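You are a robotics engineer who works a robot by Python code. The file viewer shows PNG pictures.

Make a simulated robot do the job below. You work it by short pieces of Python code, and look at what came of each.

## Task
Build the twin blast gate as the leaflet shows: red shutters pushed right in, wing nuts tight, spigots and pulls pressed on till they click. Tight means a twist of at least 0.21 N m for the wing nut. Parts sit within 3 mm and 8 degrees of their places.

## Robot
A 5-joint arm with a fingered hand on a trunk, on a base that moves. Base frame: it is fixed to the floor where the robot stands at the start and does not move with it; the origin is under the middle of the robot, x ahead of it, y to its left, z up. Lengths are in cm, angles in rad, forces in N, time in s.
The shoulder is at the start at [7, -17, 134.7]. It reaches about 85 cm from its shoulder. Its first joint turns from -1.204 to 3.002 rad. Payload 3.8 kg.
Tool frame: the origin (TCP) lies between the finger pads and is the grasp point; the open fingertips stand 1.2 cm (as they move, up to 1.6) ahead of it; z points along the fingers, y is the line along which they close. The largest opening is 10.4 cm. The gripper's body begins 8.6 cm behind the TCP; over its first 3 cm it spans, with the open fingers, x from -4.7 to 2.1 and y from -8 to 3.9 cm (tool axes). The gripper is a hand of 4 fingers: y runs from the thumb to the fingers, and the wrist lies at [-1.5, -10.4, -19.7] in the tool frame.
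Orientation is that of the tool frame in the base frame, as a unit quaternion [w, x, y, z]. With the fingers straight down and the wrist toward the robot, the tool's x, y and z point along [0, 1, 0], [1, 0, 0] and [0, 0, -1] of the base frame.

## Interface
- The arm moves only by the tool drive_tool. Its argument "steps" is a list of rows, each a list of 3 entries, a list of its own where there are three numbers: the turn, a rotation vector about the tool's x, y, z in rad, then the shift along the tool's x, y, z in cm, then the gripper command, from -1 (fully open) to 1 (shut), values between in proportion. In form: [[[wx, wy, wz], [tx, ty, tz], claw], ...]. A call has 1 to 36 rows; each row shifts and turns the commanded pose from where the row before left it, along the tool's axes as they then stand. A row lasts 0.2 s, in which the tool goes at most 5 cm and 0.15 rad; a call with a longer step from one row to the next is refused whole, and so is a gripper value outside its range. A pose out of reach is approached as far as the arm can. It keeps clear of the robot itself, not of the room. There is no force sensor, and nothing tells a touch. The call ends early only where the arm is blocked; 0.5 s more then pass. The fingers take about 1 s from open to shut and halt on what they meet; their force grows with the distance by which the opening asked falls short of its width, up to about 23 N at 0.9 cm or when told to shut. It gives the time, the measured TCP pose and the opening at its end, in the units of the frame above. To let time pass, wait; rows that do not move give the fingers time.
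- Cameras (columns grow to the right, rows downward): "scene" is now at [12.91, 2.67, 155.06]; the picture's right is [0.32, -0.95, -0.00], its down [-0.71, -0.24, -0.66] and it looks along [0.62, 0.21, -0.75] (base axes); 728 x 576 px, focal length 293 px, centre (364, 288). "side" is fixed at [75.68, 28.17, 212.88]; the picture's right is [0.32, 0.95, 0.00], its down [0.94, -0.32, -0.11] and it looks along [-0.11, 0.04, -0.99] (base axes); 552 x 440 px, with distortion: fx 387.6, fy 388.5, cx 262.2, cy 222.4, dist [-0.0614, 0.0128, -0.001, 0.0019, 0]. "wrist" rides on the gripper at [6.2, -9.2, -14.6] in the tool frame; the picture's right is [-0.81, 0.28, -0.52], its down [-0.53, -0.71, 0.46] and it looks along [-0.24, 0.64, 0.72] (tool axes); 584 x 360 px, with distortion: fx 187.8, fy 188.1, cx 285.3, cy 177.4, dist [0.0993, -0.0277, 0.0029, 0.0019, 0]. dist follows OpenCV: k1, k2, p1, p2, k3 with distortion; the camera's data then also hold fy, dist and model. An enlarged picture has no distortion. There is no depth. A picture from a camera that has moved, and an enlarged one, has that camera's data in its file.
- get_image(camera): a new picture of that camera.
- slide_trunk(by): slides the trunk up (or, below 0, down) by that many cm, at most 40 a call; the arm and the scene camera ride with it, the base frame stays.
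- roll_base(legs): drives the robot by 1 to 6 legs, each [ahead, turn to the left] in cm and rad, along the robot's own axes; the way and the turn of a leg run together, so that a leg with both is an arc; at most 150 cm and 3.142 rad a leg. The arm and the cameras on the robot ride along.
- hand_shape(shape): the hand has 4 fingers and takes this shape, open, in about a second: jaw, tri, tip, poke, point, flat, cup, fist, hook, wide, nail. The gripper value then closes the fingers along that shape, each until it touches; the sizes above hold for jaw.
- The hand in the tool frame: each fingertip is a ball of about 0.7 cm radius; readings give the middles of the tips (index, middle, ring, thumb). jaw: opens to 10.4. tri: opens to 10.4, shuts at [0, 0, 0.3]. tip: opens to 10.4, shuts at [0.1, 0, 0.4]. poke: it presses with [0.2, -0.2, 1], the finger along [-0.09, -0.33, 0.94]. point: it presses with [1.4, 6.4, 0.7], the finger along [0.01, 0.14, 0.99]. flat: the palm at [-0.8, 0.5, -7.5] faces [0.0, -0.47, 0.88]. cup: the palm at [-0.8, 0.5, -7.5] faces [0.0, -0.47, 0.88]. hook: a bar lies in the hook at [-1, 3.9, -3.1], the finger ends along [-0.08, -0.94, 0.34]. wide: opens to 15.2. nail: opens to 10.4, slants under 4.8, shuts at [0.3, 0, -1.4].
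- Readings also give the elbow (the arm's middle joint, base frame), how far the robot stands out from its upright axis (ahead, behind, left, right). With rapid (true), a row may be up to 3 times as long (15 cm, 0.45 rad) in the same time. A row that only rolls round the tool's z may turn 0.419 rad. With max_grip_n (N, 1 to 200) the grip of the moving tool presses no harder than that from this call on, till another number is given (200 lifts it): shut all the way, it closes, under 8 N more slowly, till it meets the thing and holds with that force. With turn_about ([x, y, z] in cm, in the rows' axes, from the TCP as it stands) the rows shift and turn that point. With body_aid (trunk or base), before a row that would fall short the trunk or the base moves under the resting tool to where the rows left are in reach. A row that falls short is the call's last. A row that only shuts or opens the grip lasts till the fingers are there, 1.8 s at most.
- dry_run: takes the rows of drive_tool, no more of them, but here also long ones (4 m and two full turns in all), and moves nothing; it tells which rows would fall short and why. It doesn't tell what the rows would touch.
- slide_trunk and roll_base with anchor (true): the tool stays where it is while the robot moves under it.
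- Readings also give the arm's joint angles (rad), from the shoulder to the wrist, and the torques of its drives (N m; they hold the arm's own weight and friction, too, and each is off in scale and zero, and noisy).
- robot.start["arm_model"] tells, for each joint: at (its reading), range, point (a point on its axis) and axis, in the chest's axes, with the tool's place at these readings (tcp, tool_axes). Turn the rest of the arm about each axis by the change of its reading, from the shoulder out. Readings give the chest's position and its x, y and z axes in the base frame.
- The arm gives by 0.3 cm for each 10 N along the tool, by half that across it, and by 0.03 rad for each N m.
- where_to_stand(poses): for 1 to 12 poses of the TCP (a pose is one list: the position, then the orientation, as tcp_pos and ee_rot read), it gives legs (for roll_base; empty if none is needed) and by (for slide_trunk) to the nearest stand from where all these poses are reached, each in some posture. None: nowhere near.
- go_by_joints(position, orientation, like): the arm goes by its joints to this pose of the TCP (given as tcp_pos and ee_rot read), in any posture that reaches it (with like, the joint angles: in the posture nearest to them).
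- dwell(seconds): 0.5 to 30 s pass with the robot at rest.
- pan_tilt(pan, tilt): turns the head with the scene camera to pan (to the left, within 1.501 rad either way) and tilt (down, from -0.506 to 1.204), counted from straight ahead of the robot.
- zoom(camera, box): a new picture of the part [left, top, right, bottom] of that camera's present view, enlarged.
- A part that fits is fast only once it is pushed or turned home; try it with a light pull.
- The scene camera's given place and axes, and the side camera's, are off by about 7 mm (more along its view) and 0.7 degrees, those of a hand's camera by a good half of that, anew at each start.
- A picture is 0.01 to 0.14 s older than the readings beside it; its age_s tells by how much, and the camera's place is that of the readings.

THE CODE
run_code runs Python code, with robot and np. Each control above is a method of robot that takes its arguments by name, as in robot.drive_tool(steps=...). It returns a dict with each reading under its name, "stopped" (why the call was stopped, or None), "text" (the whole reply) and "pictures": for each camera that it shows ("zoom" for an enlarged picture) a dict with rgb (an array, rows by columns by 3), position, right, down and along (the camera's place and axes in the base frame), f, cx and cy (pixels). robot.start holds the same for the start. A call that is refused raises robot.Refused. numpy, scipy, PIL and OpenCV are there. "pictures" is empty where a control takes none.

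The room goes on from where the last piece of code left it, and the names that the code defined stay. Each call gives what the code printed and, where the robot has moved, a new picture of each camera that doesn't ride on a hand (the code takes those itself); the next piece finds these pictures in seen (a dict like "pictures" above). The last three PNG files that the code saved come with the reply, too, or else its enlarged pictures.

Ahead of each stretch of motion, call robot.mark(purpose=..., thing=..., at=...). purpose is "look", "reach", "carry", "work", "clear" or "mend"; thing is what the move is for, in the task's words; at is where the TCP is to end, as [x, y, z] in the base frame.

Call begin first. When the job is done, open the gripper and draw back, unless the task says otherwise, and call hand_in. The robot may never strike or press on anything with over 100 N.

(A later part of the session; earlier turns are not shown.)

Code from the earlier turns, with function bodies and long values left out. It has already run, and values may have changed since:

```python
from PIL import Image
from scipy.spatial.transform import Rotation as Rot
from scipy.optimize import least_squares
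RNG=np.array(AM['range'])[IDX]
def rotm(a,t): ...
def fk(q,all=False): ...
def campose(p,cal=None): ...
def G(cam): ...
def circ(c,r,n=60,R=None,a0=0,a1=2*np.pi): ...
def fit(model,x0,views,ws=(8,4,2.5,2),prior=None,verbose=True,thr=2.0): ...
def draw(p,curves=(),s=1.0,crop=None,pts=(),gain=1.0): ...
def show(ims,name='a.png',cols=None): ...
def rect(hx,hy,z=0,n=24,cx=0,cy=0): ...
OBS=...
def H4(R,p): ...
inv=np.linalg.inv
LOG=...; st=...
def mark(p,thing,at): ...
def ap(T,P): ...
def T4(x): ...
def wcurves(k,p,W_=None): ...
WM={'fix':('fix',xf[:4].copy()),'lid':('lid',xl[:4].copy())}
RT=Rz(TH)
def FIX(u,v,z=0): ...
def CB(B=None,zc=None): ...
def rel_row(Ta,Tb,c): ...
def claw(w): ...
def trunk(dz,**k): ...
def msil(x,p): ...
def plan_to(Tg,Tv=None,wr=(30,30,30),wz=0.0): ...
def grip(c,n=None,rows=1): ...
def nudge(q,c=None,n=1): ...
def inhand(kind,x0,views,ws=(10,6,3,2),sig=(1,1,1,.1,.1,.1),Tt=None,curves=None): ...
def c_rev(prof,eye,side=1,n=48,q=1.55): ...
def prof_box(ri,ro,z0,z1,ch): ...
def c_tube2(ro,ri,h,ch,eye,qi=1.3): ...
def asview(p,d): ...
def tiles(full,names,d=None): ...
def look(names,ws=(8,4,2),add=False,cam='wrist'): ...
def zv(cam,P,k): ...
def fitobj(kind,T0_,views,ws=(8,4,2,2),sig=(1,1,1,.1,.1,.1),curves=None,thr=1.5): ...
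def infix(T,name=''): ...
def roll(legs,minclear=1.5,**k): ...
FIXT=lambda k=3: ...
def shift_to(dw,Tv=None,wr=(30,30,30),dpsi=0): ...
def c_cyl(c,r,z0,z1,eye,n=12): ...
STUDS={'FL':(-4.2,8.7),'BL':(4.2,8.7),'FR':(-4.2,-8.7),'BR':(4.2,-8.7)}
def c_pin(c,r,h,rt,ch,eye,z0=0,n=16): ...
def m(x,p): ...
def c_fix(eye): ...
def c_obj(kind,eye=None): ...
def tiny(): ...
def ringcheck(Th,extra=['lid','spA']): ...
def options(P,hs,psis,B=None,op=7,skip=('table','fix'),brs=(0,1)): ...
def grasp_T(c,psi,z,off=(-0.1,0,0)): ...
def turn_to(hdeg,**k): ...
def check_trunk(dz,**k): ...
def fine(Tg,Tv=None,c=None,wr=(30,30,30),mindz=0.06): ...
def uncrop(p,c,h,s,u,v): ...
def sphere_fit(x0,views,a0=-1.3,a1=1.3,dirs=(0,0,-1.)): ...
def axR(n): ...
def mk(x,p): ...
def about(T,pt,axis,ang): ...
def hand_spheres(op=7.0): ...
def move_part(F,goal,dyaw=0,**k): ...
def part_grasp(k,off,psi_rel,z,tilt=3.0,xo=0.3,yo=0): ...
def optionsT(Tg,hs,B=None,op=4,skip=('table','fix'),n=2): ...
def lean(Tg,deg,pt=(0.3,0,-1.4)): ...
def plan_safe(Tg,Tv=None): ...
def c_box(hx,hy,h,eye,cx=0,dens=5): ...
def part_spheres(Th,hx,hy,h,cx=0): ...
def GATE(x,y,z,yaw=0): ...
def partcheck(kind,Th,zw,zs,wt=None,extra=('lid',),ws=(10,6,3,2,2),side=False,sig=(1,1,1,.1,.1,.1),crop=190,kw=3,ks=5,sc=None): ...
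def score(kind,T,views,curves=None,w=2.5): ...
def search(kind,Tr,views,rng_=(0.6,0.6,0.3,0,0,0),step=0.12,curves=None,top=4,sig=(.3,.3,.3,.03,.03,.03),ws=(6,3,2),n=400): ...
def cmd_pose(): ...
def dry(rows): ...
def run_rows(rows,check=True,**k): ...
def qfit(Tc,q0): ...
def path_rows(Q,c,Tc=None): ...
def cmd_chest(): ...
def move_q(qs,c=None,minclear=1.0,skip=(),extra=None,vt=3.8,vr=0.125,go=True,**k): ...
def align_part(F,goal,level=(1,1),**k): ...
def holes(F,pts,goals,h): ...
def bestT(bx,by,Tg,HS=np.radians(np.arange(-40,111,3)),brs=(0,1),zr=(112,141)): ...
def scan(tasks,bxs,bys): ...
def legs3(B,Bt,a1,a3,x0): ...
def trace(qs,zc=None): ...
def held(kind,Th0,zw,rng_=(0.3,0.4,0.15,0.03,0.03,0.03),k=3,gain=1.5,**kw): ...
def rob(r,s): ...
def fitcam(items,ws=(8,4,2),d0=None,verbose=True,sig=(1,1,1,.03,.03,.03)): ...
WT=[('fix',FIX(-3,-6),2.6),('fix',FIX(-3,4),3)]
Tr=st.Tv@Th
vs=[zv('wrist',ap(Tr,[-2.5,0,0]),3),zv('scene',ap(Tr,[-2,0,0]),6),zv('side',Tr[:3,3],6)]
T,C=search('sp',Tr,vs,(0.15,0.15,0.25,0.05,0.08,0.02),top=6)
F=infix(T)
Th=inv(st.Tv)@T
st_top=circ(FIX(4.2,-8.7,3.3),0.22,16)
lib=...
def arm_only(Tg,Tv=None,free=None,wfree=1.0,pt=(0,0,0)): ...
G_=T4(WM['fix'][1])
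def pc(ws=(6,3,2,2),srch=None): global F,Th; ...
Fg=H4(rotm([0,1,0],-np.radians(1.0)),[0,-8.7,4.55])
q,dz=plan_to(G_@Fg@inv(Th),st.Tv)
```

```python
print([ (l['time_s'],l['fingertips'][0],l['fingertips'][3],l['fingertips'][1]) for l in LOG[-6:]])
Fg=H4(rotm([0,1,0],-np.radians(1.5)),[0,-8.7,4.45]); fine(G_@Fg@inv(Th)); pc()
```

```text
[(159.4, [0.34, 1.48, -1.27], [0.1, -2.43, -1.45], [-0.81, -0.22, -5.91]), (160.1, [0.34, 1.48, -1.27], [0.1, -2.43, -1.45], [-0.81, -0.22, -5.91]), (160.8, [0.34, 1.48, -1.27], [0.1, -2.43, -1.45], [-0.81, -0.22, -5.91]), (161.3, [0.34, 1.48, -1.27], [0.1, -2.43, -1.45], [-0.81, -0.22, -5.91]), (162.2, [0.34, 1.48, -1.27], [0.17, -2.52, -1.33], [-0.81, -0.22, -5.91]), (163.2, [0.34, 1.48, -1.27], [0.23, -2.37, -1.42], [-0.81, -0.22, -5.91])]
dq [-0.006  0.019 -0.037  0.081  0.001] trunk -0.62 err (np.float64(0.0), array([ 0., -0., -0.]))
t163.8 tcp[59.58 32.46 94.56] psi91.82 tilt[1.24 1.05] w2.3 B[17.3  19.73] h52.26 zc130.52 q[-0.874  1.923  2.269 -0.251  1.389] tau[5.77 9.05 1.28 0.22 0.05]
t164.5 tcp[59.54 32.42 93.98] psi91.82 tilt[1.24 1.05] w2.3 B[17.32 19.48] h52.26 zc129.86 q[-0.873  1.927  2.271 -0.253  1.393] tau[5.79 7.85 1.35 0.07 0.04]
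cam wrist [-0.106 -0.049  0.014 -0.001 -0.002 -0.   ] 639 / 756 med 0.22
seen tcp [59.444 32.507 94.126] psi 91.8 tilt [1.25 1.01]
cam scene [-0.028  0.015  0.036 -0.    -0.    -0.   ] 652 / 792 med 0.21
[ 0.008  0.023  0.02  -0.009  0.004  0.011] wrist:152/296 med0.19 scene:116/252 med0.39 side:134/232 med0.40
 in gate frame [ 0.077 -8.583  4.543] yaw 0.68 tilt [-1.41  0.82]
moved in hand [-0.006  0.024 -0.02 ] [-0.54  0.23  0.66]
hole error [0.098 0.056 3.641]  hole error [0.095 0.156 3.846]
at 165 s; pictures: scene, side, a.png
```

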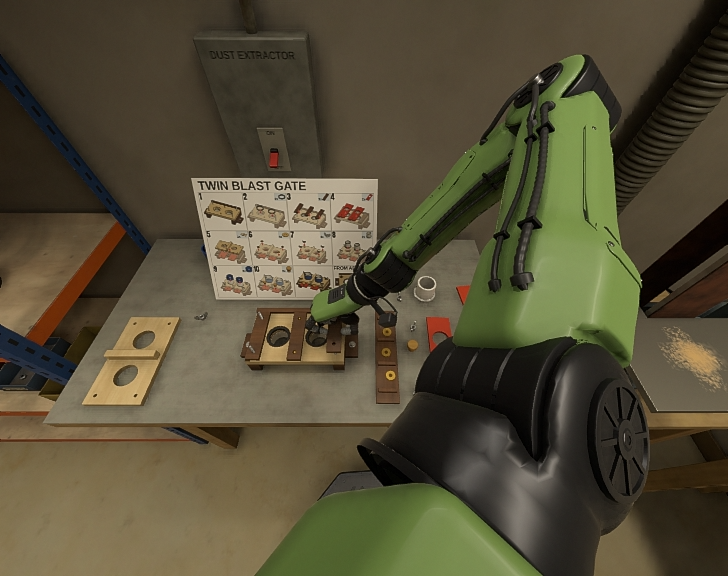

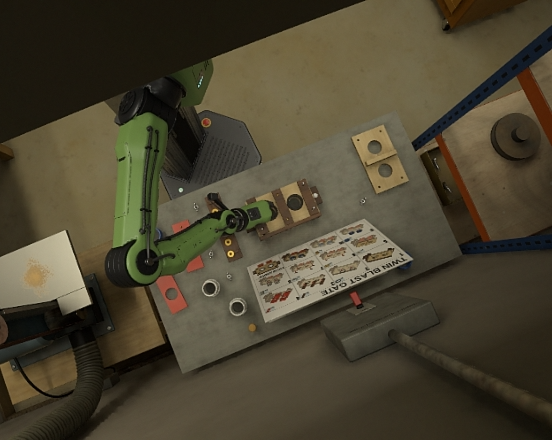

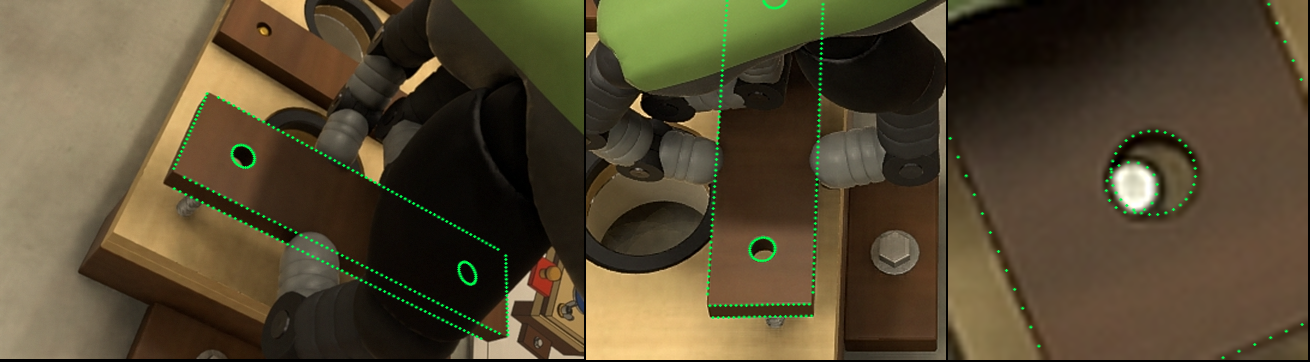

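```python
lib=r'''
def circle_xy(p,P,r,R=None,ws=(4,2,1.5),a0=0,a1=2*np.pi,n=48):
    import io,contextlib
    with contextlib.redirect_stdout(io.StringIO()): x=fit(lambda x,p:[circ([x[0],x[1],P[2]],x[2],n,R,a0,a1)],[P[0],P[1],r],[p],ws=ws,prior=lambda x:[(x[2]-r)*60],thr=1.5)
    return np.array([x[0],x[1],P[2]]),x[2]
def stud_xy(p,k,z0=1.0):
    import io,contextlib
    G_=T4(WM['fix'][1]); e=ap(inv(G_),campose(p)[0]); c=np.array(STUDS[k])
    with contextlib.redirect_stdout(io.StringIO()): x=fit(lambda x,p:[ap(G_,cc) for cc in [circ([*(c+x[:2]),3.3],x[2],32)]],[0,0,0.22],[p],ws=(3,2,1.5),prior=lambda x:[(x[2]-0.22)*60],thr=1.5)
    return x
'''
open('lib21.py','w').write(lib); exec(lib)
def hole_direct(T,pts,views,goals,h,r=0.36):
    G_=T4(WM['fix'][1]); out=[]
    for pt,vs_,g in zip(pts,views,goals):
        P=ap(T,[pt[0],pt[1],0])
        for cam in vs_:
            v=zv(cam,P,6); X,rr=circle_xy(v,P,r,T[:3,:3]); e=ap(inv(G_),X-T[:3,2]*h)-[g[0],g[1],0]; print(pt,cam,e.round(3),'r',round(rr,3)); out.append(e)
    return out
hole_direct(st.Tv@Th,[(-4.2,0),(4.2,0)],[('wrist','scene'),('side',)],[(-4.2,-8.7),(4.2,-8.7)],0.8)
for k in ('FL','BL'): print(k,[stud_xy(zv(cam,FIX(*STUDS[k],3.3),6),k).round(3) for cam in ('scene','side')])
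for k in ('spM','spL'):
    Tr=T4(WM[k][1]); vs=[zv('scene',Tr[:3,3],6),zv('side',Tr[:3,3],6)]; T,C=fitobj('sp',Tr,vs,sig=(.1,.1,.1,.001,.001,.02),ws=(3,2,2)); infix(T,k); WM[k]=('sp',np.r_[T[:3,3],np.arctan2(T[1,0],T[0,0])])
show([draw(v,wcurves('fix',v)) for it_ in (st.it[:2],) for v in [asview(p,st.d) for p,ks in it_]])
```

```text
(-4.2, 0) wrist [0.105 0.058 3.641] r 0.376
(-4.2, 0) scene [0.103 0.066 3.641] r 0.368
(4.2, 0) side [0.103 0.181 3.846] r 0.358
FL [array([0.019, 0.015, 0.196]), array([0.005, 0.015, 0.188])]
BL [array([0.022, 0.017, 0.195]), array([0.008, 0.024, 0.193])]
[-0.053  0.076  0.097 -0.04  -0.     0.001] scene:290/316 med0.23 side:199/232 med0.39
spM in gate frame [-0.053  0.076  0.897] yaw 0.03 tilt [-0.02  2.3 ]
[ 0.093  0.025  0.04  -0.027 -0.001 -0.018] scene:272/316 med0.12 side:241/296 med0.17
spL in gate frame [0.093 8.725 0.84 ] yaw -1.06 tilt [-0.04  1.55]
at 165 s; pictures: a.png
```

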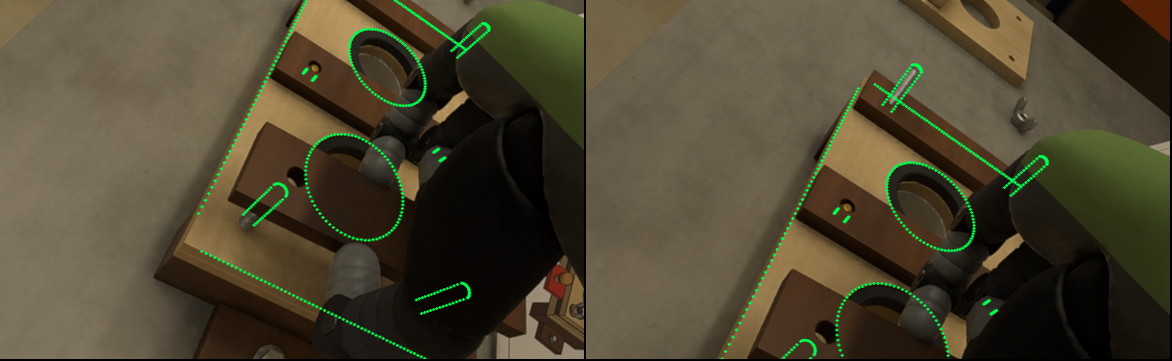

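```python
def correct2(e1,e2,L,dz=0):
    """e1,e2: errors of the front and back hole (gate frame), L apart along x"""
    e=(np.array(e1[:2])+np.array(e2[:2]))/2; dyaw=-(e2[1]-e1[1])/L
    move_part(F,F[:3,3]+[-e[0],-e[1],dz],dyaw=dyaw)
correct2([0.09,0.047],[0.093,0.165],8.4); pc()
E=hole_direct(st.Tv@Th,[(-4.2,0),(4.2,0)],[('wrist','scene'),('side',)],[(-4.2,-8.7),(4.2,-8.7)],0.8)
```

```text
dq [-0.002 -0.008  0.007 -0.016  0.003] trunk 0.07 err (np.float64(0.0), array([-0.,  0.,  0.]))
t165.0 tcp[59.5  32.39 93.98] psi91.71 tilt[1.25 0.94] w2.3 B[17.31 19.48] h52.26 zc129.87 q[-0.874  1.925  2.272 -0.253  1.391] tau[5.61 8.23 1.63 0.13 0.08]
t165.6 tcp[59.5  32.23 94.02] psi91.25 tilt[1.36 1.16] w2.3 B[17.41 19.58] h52.26 zc129.99 q[-0.876  1.916  2.272 -0.26   1.391] tau[5.57 8.55 1.35 0.07 0.04]
cam wrist [-0.013 -0.185  0.042 -0.002 -0.001 -0.   ] 647 / 747 med 0.21
seen tcp [59.435 32.376 94.134] psi 91.32 tilt [1.24 1.04]
cam scene [-0.047  0.     0.045 -0.    -0.    -0.   ] 654 / 795 med 0.18
[ 0.002 -0.001  0.007  0.     0.001  0.001] wrist:144/296 med0.18 scene:123/252 med0.46 side:119/232 med0.39
 in gate frame [ 0.058 -8.725  4.558] yaw 0.25 tilt [-1.36  0.79]
moved in hand [-0.002 -0.001 -0.007] [0.02 0.05 0.05]
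hole error [ 0.078 -0.054  3.659]  hole error [ 0.076 -0.017  3.858]  
(-4.2, 0) wrist [ 0.081 -0.053  3.659] r 0.377
(-4.2, 0) scene [ 0.084 -0.031  3.659] r 0.368
(4.2, 0) side [ 0.168 -0.052  3.858] r 0.189
at 166 s; pictures: scene, side, a.png
```

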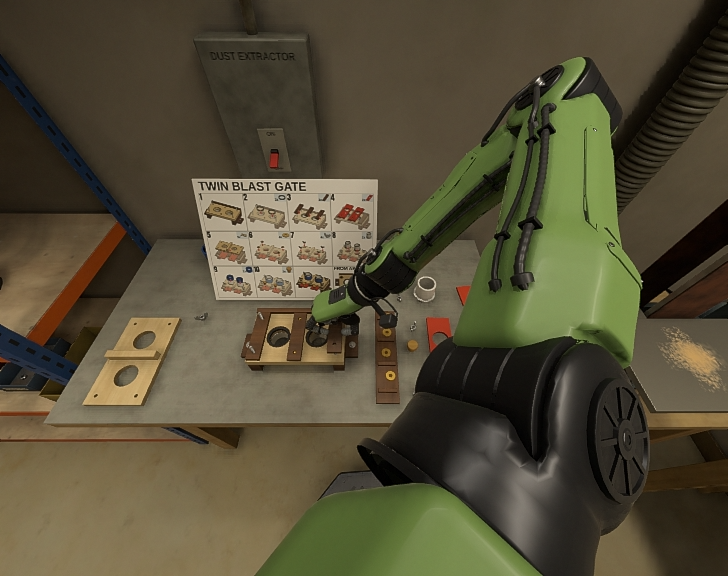

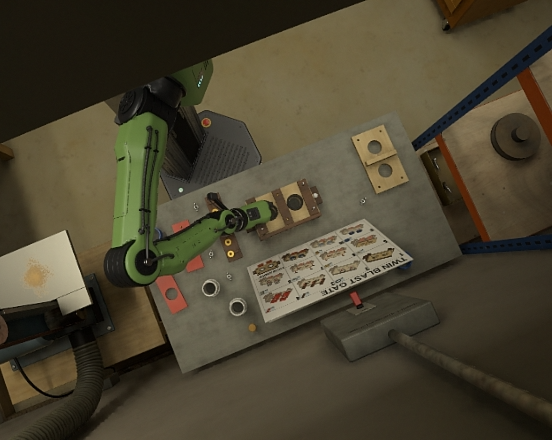

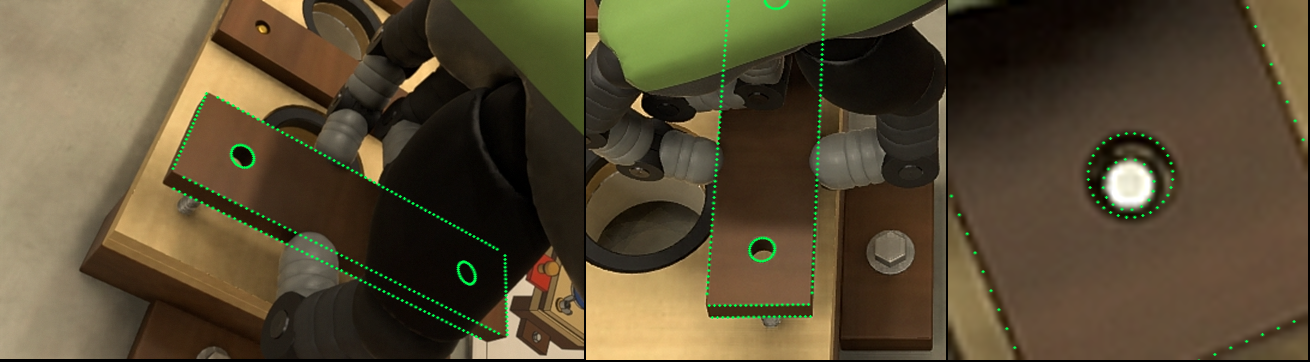

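```python
correct2([0.065,-0.045],[0.065,-0.02],8.4); pc()
e=[ap(F,[s*4.2,0,-0.8])[:2]-[s*4.2+0.012,-8.7+0.012] for s in (-1,1)]; print(e)
if max(np.linalg.norm(a) for a in e)<0.06:
    trunk(-1.05); pc(ws=(8,4,2,2))
```

```text
dq [ 0.001  0.001  0.004 -0.005  0.003] trunk -0.06 err (np.float64(0.0), array([0., 0., 0.]))
t166.0 tcp[59.31 32.51 94.11] psi90.91 tilt[1.25 1.04] w2.3 B[17.41 19.59] h52.26 zc129.96 q[-0.874  1.918  2.281 -0.271  1.4  ] tau[ 5.93  8.56  1.07  0.07 -0.04]
cam wrist [ 0.013 -0.001 -0.069 -0.    -0.    -0.   ] 657 / 742 med 0.21
seen tcp [59.305 32.427 94.164] psi 90.84 tilt [1.3  1.05]
cam scene [-0.048  0.06   0.018  0.     0.    -0.   ] 639 / 793 med 0.16
[-0.01  -0.003 -0.002 -0.001 -0.002 -0.001] wrist:140/296 med0.19 scene:126/252 med0.48 side:134/232 med0.38
 in gate frame [-0.08  -8.679  4.585] yaw -0.31 tilt [-1.39  0.82]
moved in hand [ 0.009 -0.004  0.002] [-0.04 -0.1  -0.09]
hole error [-0.059  0.033  3.683]  hole error [-0.062 -0.013  3.887]  
[array([-0.071,  0.021]), array([-0.074, -0.025])]
at 166 s; pictures: scene, side, a.png
```

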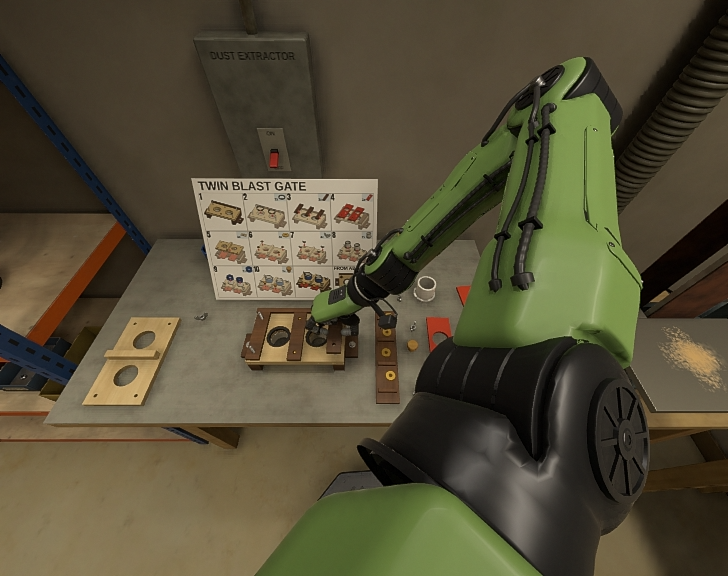

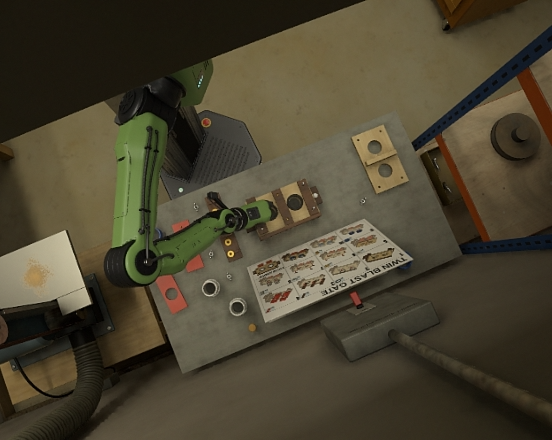

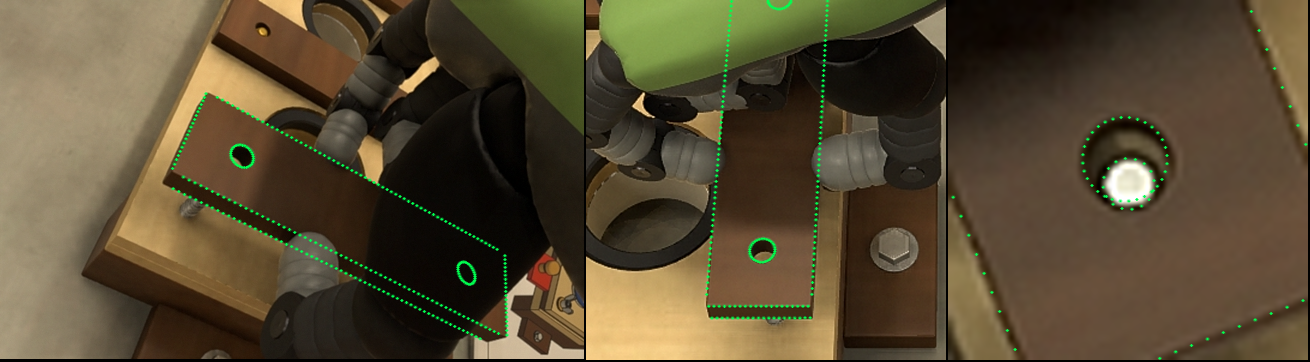

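```python
def nudge(q,c=None,n=1,settle=2):
    Q=np.linspace(st.q,q,n+1); c=st.c if c is None else c
    return run_rows([rel_row(fk(a),fk(b),c) for a,b in zip(Q[:-1],Q[1:])]+[[[0,0,0],[0,0,0],float(c)]]*settle)
correct2([-0.07,0.021],[-0.07,-0.01],8.4); pc()
e=[ap(F,[s*4.2,0,-0.8])[:2]-[s*4.2+0.012,-8.7+0.012] for s in (-1,1)]; print(e)
if max(np.linalg.norm(a) for a in e)<0.08:
    trunk(-1.1); pc(ws=(8,4,2,2))
```

```text
dq [-0.     0.001 -0.004  0.006 -0.002] trunk 0.03 err (np.float64(0.0), array([-0., -0., -0.]))
t166.7 tcp[59.59 32.41 94.06] psi90.91 tilt[1.25 1.04] w2.3 B[17.41 19.59] h52.26 zc129.95 q[-0.874  1.916  2.276 -0.267  1.398] tau[6.32 9.43 1.51 0.06 0.04]
cam wrist [-0.018 -0.015 -0.04  -0.001 -0.001 -0.   ] 666 / 758 med 0.22
seen tcp [59.456 32.372 94.147] psi 90.79 tilt [1.26 1.05]
cam scene [-0.023  0.039  0.004  0.    -0.     0.   ] 649 / 791 med 0.16
[-0.001  0.004 -0.008 -0.    -0.002 -0.001] wrist:144/296 med0.24 scene:119/252 med0.35 side:125/232 med0.38
 in gate frame [ 0.064 -8.74   4.561] yaw -0.43 tilt [-1.53  0.84]
moved in hand [0.001 0.003 0.008] [-0.   -0.1  -0.07]
hole error [ 0.087 -0.02   3.649]  hole error [ 0.084 -0.084  3.874]  
[array([ 0.075, -0.032]), array([ 0.072, -0.096])]
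at 167 s; pictures: scene, side, a.png
```

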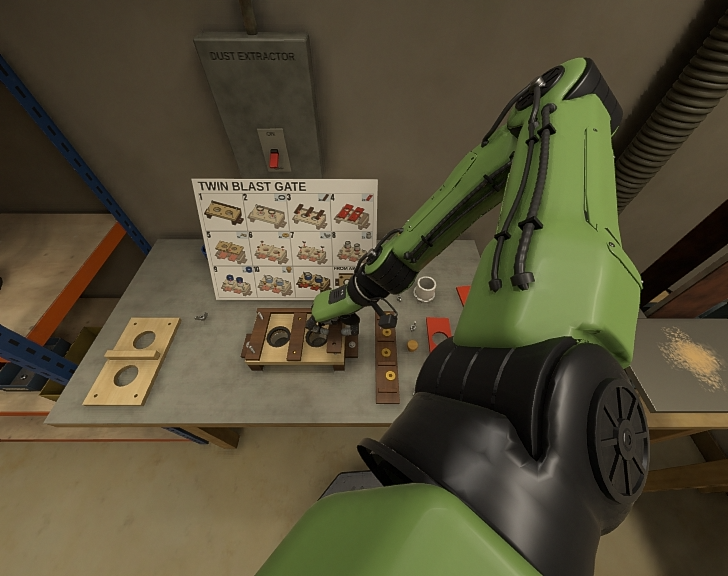

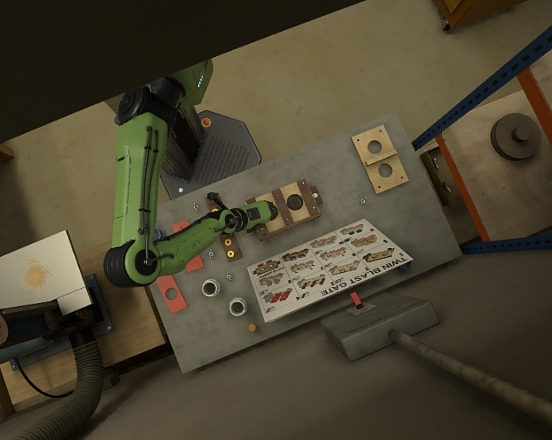

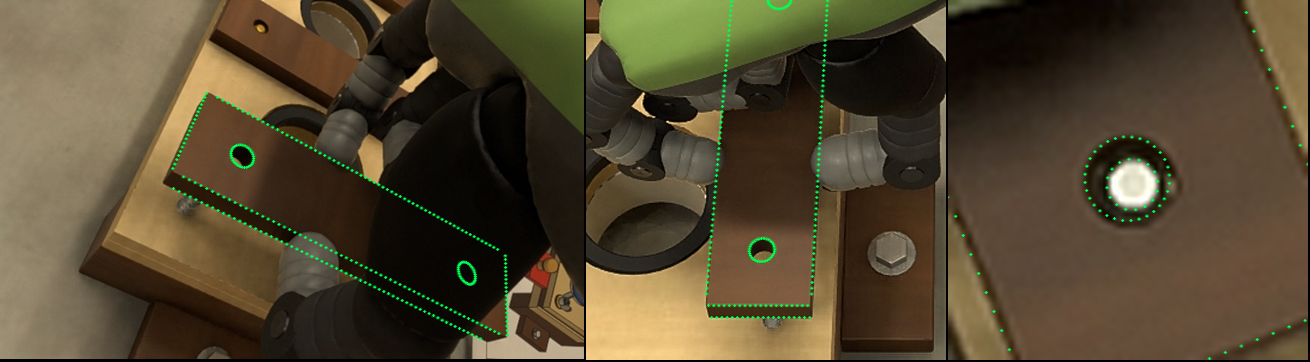

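```python
mark('carry','third brown spacer',FIX(-1.2,-8.7,-0.5))
trunk(-0.9); pc(srch=(0.1,0.1,0.2,0.03,0.06,0.02))
```

```text
t167.5 tcp[59.43 32.46 93.18] psi90.91 tilt[1.25 1.04] w2.3 B[17.39 19.64] h52.26 zc129.0 q[-0.874  1.918  2.278 -0.269  1.398] tau[5.52 8.21 1.49 0.07 0.05]
cam wrist [-0.079 -0.144  0.082 -0.001 -0.001  0.   ] 657 / 747 med 0.23
seen tcp [59.43  32.439 93.228] psi 90.83 tilt [1.26 1.08]
cam scene [-0.011  0.01   0.01  -0.     0.     0.   ] 658 / 781 med 0.16
scores [316, 316, 316, 316, 316]
[ 0.001  0.    -0.001  0.    -0.    -0.   ] wrist:147/296 med0.21 scene:128/252 med0.40 side:100/232 med0.44
 in gate frame [ 0.048 -8.673  3.641] yaw -0.27 tilt [-1.18  0.9 ]
moved in hand [-0.006 -0.001 -0.   ] [-0.11  0.35  0.14]
hole error [0.066 0.034 2.754]  hole error [ 0.064 -0.005  2.928]
at 168 s; pictures: scene, side, a.png
```

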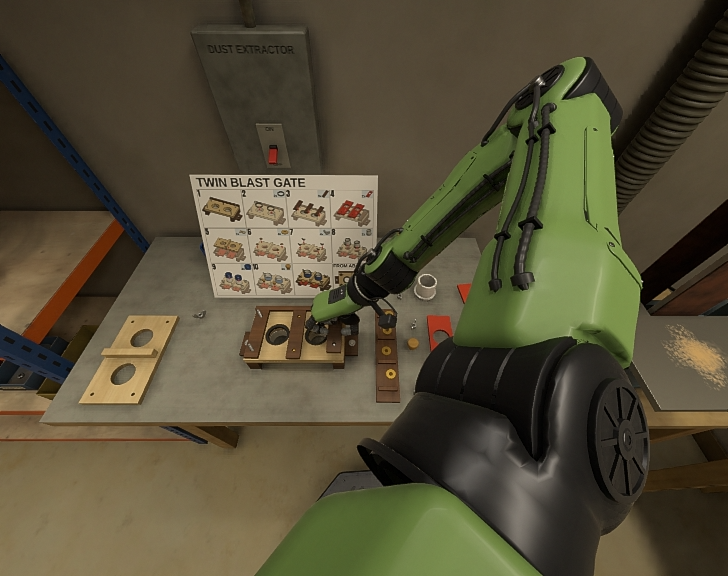

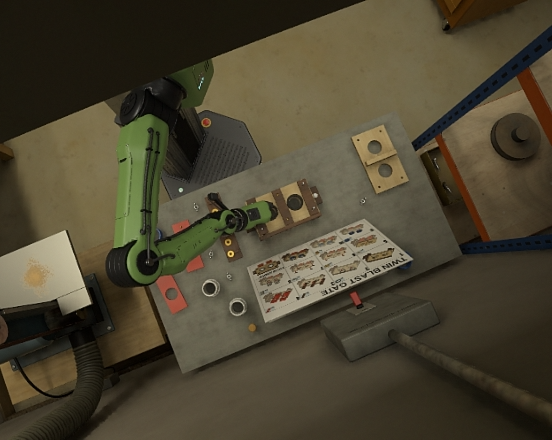

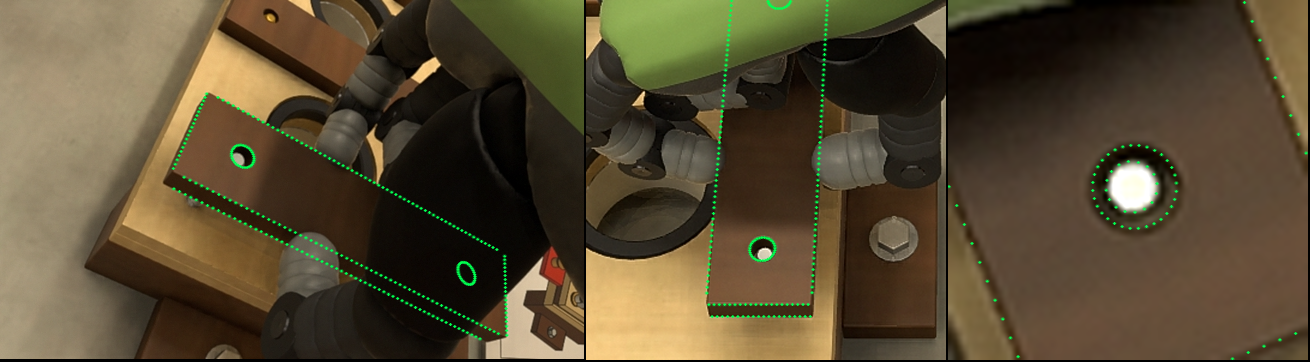

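```python
trunk(0.98-F[2,3]); pc(ws=(8,4,2,2))
if F[2,3]<1.2 and abs(F[0,2])<0.05:
    mark('clear','third brown spacer',st.T[:3,3]+[0,0,7]); grip(claw(4.2))
WM['spR']=('sp',np.r_[FIX(0,-8.7,0.8),WM['fix'][1][3]])
```

```text
t168.5 tcp[59.41 32.4  90.59] psi91.25 tilt[1.25 1.27] w2.29 B[17.35 19.66] h52.26 zc126.47 q[-0.873  1.918  2.274 -0.26   1.393] tau[ 5.92  8.28  1.15  0.19 -0.02]
cam wrist [-0.054 -0.037 -0.022 -0.001 -0.001 -0.001] 663 / 778 med 0.27
seen tcp [59.425 32.453 90.626] psi 91.29 tilt [1.23 1.14]
cam scene [-0.028  0.007  0.011 -0.     0.001  0.   ] 679 / 794 med 0.17
[ 0.013  0.02  -0.03  -0.001  0.01  -0.   ] wrist:130/296 med0.42 scene:116/252 med0.54 side:102/232 med0.47
 in gate frame [ 0.061 -8.631  1.01 ] yaw 0.16 tilt [-0.63  0.91]
moved in hand [-0.013  0.019  0.03 ] [-0.07  0.59 -0.02]
hole error [0.07  0.044 0.164]  hole error [0.069 0.068 0.257]  
t170.0 tcp[59.42 32.36 90.56] psi91.36 tilt[1.24 1.28] w4.51 B[17.38 19.64] h52.26 zc126.48 q[-0.874  1.916  2.272 -0.26   1.391] tau[6.21 8.97 1.34 0.09 0.04]
tips [[0.11, 3.04, -1.44], [-0.94, -0.28, -4.8], [-2.48, -0.69, -5.65], [0.01, -3.07, -1.41]]
at 170 s; pictures: scene, side, a.png
```

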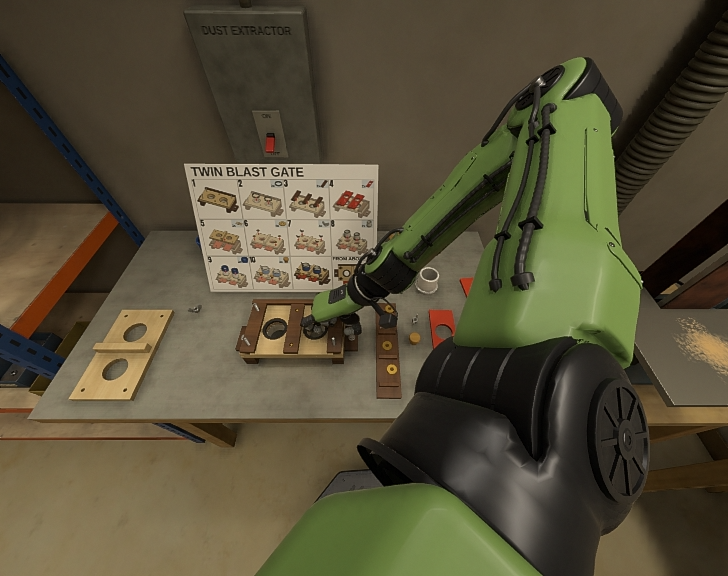

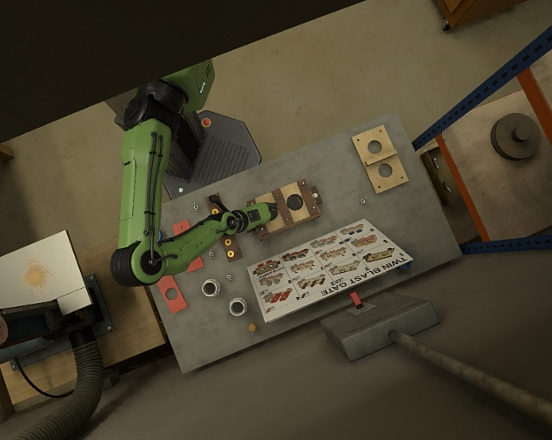

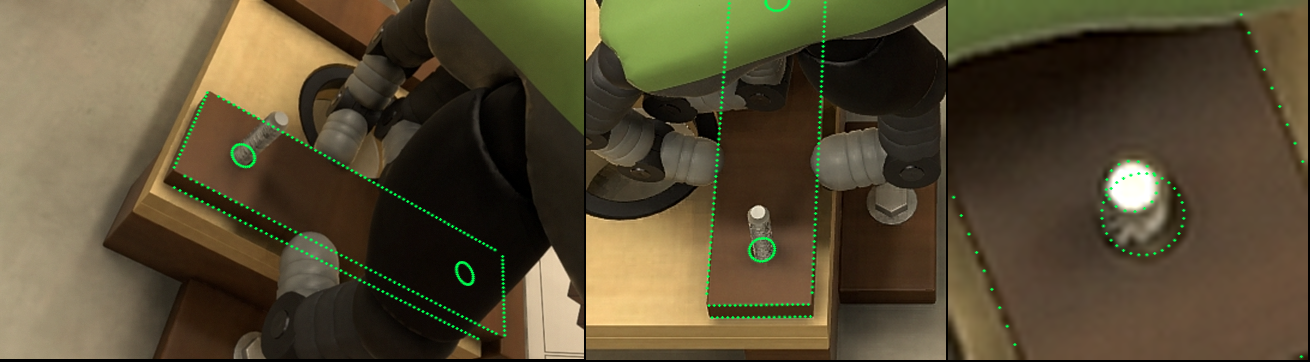

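```python
for k in ('spig1','spig2'): pass
Tg=part_grasp('sh1',(-2.6,0),np.pi/2,85.45,0.5,0.2); mark('reach','first red shutter',Tg[:3,3])
optionsT(Tg,range(14,34,3),op=6,n=3); optionsT(part_grasp('sh1',(0,-2.4),np.pi/2,85.45,0.5,0.2),range(14,34,3),op=2,n=3)
trunk(6.0); turn_to(22,op=4.5)
look([('fix',FIX(0,0),4),'lid'],cam='scene')
for k in ('spL','spM','spR'):
    Tr=T4(WM[k][1]); vs=[zv('scene',Tr[:3,3],6),zv('side',Tr[:3,3],6)]
    def m(x,p): T=T4(x[:4]); return [ap(T,c) for c in rect(x[4],x[5],n=50)+[circ([t*4.2,0,0],0.36,24) for t in (1,-1)]]
    x=fit(m,[*WM[k][1],5.89,1.475],vs,ws=(3,2,1.5)); infix(T4(x[:4]),k); WM[k]=('sp',x[:4])
show([draw(zv('scene',FIX(0,0),4.5),gain=1.2),draw(zv('side',FIX(0,0),6),gain=1.2)])
```

```text
14 1 110.6 [-0.65  2.32  2.11  0.41  1.28] [0.12 2.92 0.24] [(0.2, 'pull1'), (4.1, 'col1'), (5.0, 'legR')]
17 1 116.2 [-0.79  2.22  2.08  0.32  1.17] [0.08 1.77 0.12] [(0.2, 'pull1'), (4.1, 'col1'), (5.0, 'legR')]
20 1 119.9 [-0.88  2.12  2.05  0.27  1.1 ] [0.06 1.33 0.07] [(0.2, 'pull1'), (4.1, 'col1'), (5.0, 'legR')]
23 1 122.8 [-0.94  2.04  2.02  0.24  1.04] [0.06 1.08 0.05] [(0.2, 'pull1'), (4.1, 'col1'), (5.0, 'legR')]
26 1 125.2 [-0.99  1.95  1.98  0.23  0.98] [0.05 0.91 0.05] [(0.2, 'pull1'), (4.1, 'col1'), (5.0, 'legR')]
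29 1 127.3 [-1.03  1.87  1.95  0.22  0.93] [0.05 0.79 0.04] [(0.2, 'pull1'), (4.1, 'col1'), (5.0, 'legR')]
32 1 129.1 [-1.07  1.78  1.91  0.22  0.89] [0.05 0.69 0.04] [(0.2, 'pull1'), (4.1, 'col1'), (5.0, 'legR')]
14 1 111.2 [-0.69  2.3   1.98  0.51  1.24] [0.1  2.61 0.22] [(4.1, 'pull1'), (5.0, 'legR'), (5.7, 'col1')]
17 1 116.5 [-0.81  2.2   1.95  0.43  1.15] [0.07 1.67 0.12] [(4.1, 'pull1'), (5.0, 'legR'), (5.7, 'col1')]
20 1 120.2 [-0.89  2.11  1.92  0.39  1.08] [0.06 1.27 0.08] [(4.1, 'pull1'), (5.0, 'legR'), (5.5, 'belt')]
23 1 123.0 [-0.95  2.03  1.89  0.36  1.03] [0.05 1.03 0.07] [(4.1, 'pull1'), (5.0, 'legR'), (5.2, 'belt')]
26 1 125.4 [-1.    1.95  1.86  0.35  0.98] [0.05 0.88 0.06] [(4.1, 'pull1'), (5.0, 'legR'), (5.1, 'belt')]
29 1 127.4 [-1.03  1.87  1.82  0.35  0.93] [0.05 0.76 0.06] [(4.1, 'pull1'), (5.0, 'legR'), (5.2, 'belt')]
32 1 129.3 [-1.06  1.79  1.79  0.35  0.89] [0.05 0.67 0.06] [(4.2, 'pull1'), (5.0, 'legR'), (5.4, 'belt')]
t171.3 tcp[59.39 32.21 96.37] psi91.36 tilt[1.25 1.16] w4.51 B[17.45 19.65] h52.26 zc132.53 q[-0.876  1.913  2.274 -0.262  1.388] tau[6.47 9.84 1.5  0.03 0.08]
base clear 4.3 stud2 [17.45  19.65   0.384]
t173.3 tcp[60.31  9.75 96.46] psi61.50 tilt[1.48 1.16] w4.51 B[17.46 19.62] h22.40 zc132.38 q[-0.874  1.916  2.272 -0.258  1.393] tau[5.91 9.46 1.42 0.15 0.09]
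cam scene [-0.042  0.047 -0.096  0.     0.001  0.   ] 456 / 554 med 0.22
[59.504 49.433 91.786  0.047  5.873  1.459] scene:216/248 med0.12 side:224/248 med0.20
spL in gate frame [0.07  8.712 0.884] yaw -1.05 tilt [0. 0.]
[59.94  40.785 91.83   0.065  5.881  1.458] scene:246/248 med0.07 side:206/248 med0.23
spM in gate frame [-0.056  0.054  0.927] yaw -0.0 tilt [0. 0.]
[60.631 32.081 91.798  0.071  5.873  1.465] scene:219/248 med0.13 side:180/248 med0.52
spR in gate frame [ 0.069 -8.676  0.895] yaw 0.37 tilt [0. 0.]
at 173 s; pictures: scene, side, a.png
```

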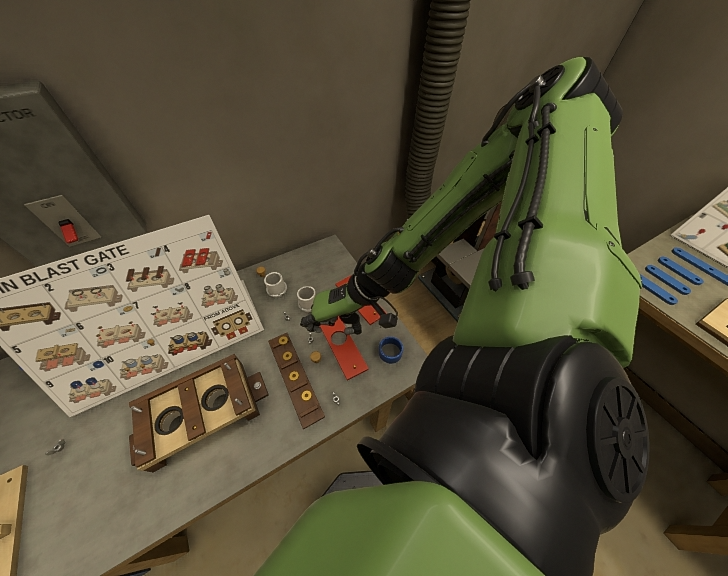

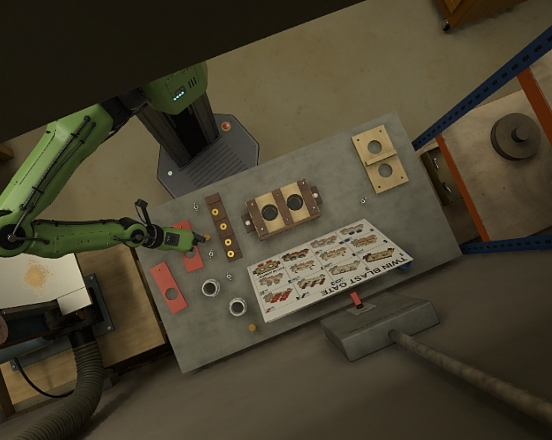

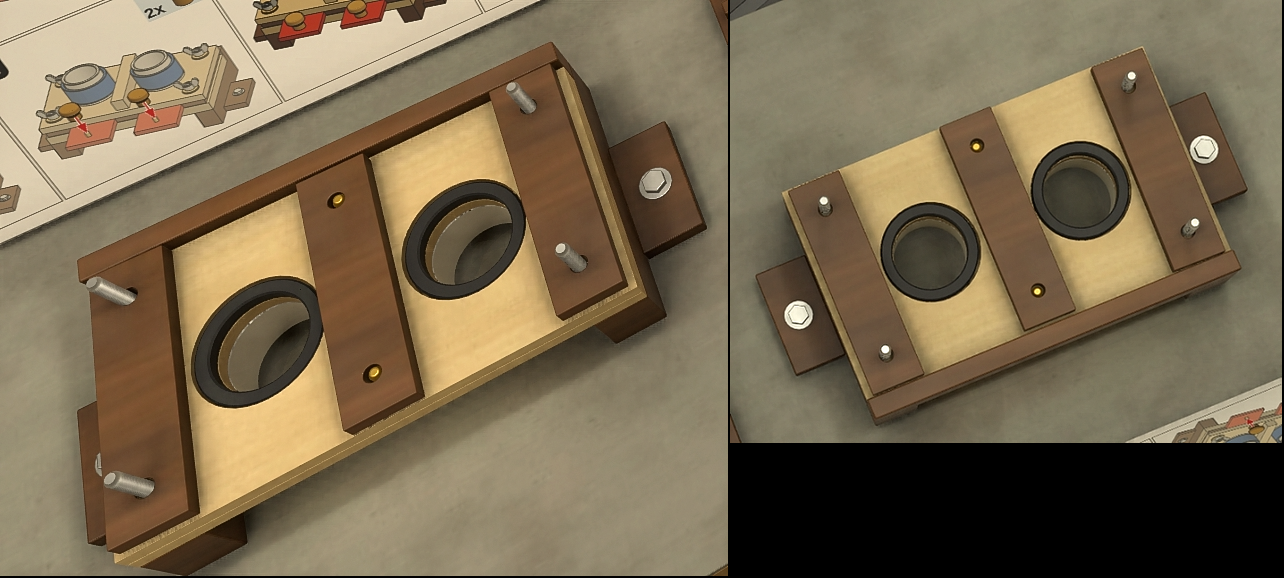

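```python
import time
print({k:(v[0],np.round(v[1],3).tolist()) for k,v in WM.items()})
print(OBS)
print(st.r['text'])
Image.fromarray(G('scene')['rgb']).save('a.png'); Image.fromarray(G('wrist')['rgb']).save('b.png'); Image.fromarray(G('side')['rgb']).save('c.png')
```

```text
{'fix': ('fix', [59.999, 40.735, 90.903, 0.065]), 'lid': ('lid', [54.403, 77.607, 87.101, 1.634]), 'sh1': ('sh', [63.849, 7.609, 86.684, 0.027]), 'sh2': ('sh', [74.762, -2.133, 86.684, 0.176]), 'ring1': ('ring', [71.936, 81.235, 86.664, -0.005]), 'ring2': ('ring', [74.376, 72.83, 86.664, 0.002]), 'w1': ('wash', [53.348, 19.795, 86.51, -0.001]), 'w2': ('wash', [58.826, 20.863, 86.51, -0.0]), 'w3': ('wash', [64.249, 20.727, 86.51, -0.0]), 'w4': ('wash', [68.461, 20.128, 87.359, 0.0]), 'spig1': ('spig', [77.0, 10.778, 91.342, -0.001]), 'spig2': ('spig', [85.43, 17.129, 91.342, 0.004]), 'ring2b': ('ring', [73.677, 72.412, 86.684, 0.0]), 'spM': ('sp', [59.94, 40.785, 91.83, 0.065]), 'spL': ('sp', [59.504, 49.433, 91.786, 0.047]), 'spR': ('sp', [60.631, 32.081, 91.798, 0.071])}
{'table': (array([69.8, 41.4, 83.5]), array([27.  , 50.  ,  2.07]), None), 'leaf': (array([80.575, 45.2  , 99.45 ]), array([15.1, 21. ,  0.3]), array([[ 0.505, -0.064, -0.861],
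       [ 0.037,  0.998, -0.055],
       [ 0.863,  0.   ,  0.506]])), 'wall': (array([106.8,  43.8, 120. ]), array([ 10, 200, 130]), None), 'box': (array([ 96.5,  48.3, 122. ]), array([ 4, 11, 13]), None), 'switch': (array([ 91,  48, 114]), array([2.5, 1.5, 2.5]), None), 'shelf': (array([ 68, 145, 100]), array([ 24,  49, 110]), None), 'sander': (array([ 72, -48,  48]), array([26, 33, 48]), None), 'belt': (array([ 80, -50, 110]), array([18, 25, 50]), None), 'legR': (array([52.5, -2.5, 41. ]), array([ 3.6,  3.6, 41. ]), None), 'legL': (array([47. , 82.5, 41. ]), array([ 3.6,  3.6, 41. ]), None), 'fix': (array([60.526, 40.623, 88.509]), array([ 6.6, 10.5,  2.4]), None), 'stud0': (array([55.28 , 49.005, 92.559]), array([0.3 , 0.3 , 1.65]), None), 'stud1': (array([63.663, 49.542, 92.559]), array([0.3 , 0.3 , 1.65]), None), 'stud2': (array([56.392, 31.641, 92.559]), array([0.3 , 0.3 , 1.65]), None), 'stud3': (array([64.774, 32.177, 92.559]), array([0.3 , 0.3 , 1.65]), None), 'rail': (array([66.614, 41.013, 91.459]), array([ 0.6 , 10.5 ,  0.55]), None), 'spig1': (array([76.85, 10.7 , 88.7 ]), array([2.7, 2.7, 2.7]), None), 'spig2': (array([85.3 , 17.04, 88.7 ]), array([2.7, 2.7, 2.7]), None), 'col1': (array([54.8, -2.3, 87.4]), array([2.8, 2.8, 1.4]), None), 'col2': (array([88.5, 72.4, 87.4]), array([2.8, 2.8, 1.4]), None), 'pull1': (array([60.8 , 14.5 , 87.25]), array([1.2 , 1.2 , 1.25]), None), 'pull2': (array([92.9 , 19.3 , 87.25]), array([1.2 , 1.2 , 1.25]), None), 'lid': (array([54.15, 77.6 , 87.6 ]), array([0.8, 5.6, 1.6]), None), 'hose': (array([ 93, -27, 140]), array([ 7,  9, 50]), None)}
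time_s: 173.3
tcp_pos: [60.31, 9.75, 96.46]
ee_rot: [-0.01, 0.246, 0.969, 0.013]
grip_width: 4.51
shape: nail
fingertips: [[0.11, 3.04, -1.44], [-0.94, -0.28, -4.8], [-2.46, -0.67, -5.49], [0.01, -3.07, -1.41]]
joint angles: [-0.874, 1.916, 0.0, 2.272, 0.0, -0.258, 1.393]
joint torques: [5.91, 9.46, -0.3, 1.42, -0.06, 0.15, 0.09]
elbow: [52.55, -18.56, 137.4]
trunk travel left (down, up): [-77.6, 16.4]
robot x, y, heading: [17.24, 19.43, 0.391]
stands out: [41.6, 27.2, 30.9, 56.7]
chest position: [17.46, 19.62, 132.38]
chest axes: [[0.9246, 0.381, -0.0004], [-0.381, 0.9246, 0.0], [0.0004, 0.0001, 1.0]]
head pan, tilt: [-0.85, 0.901]
at 173 s; pictures: a.png, b.png, c.png
```

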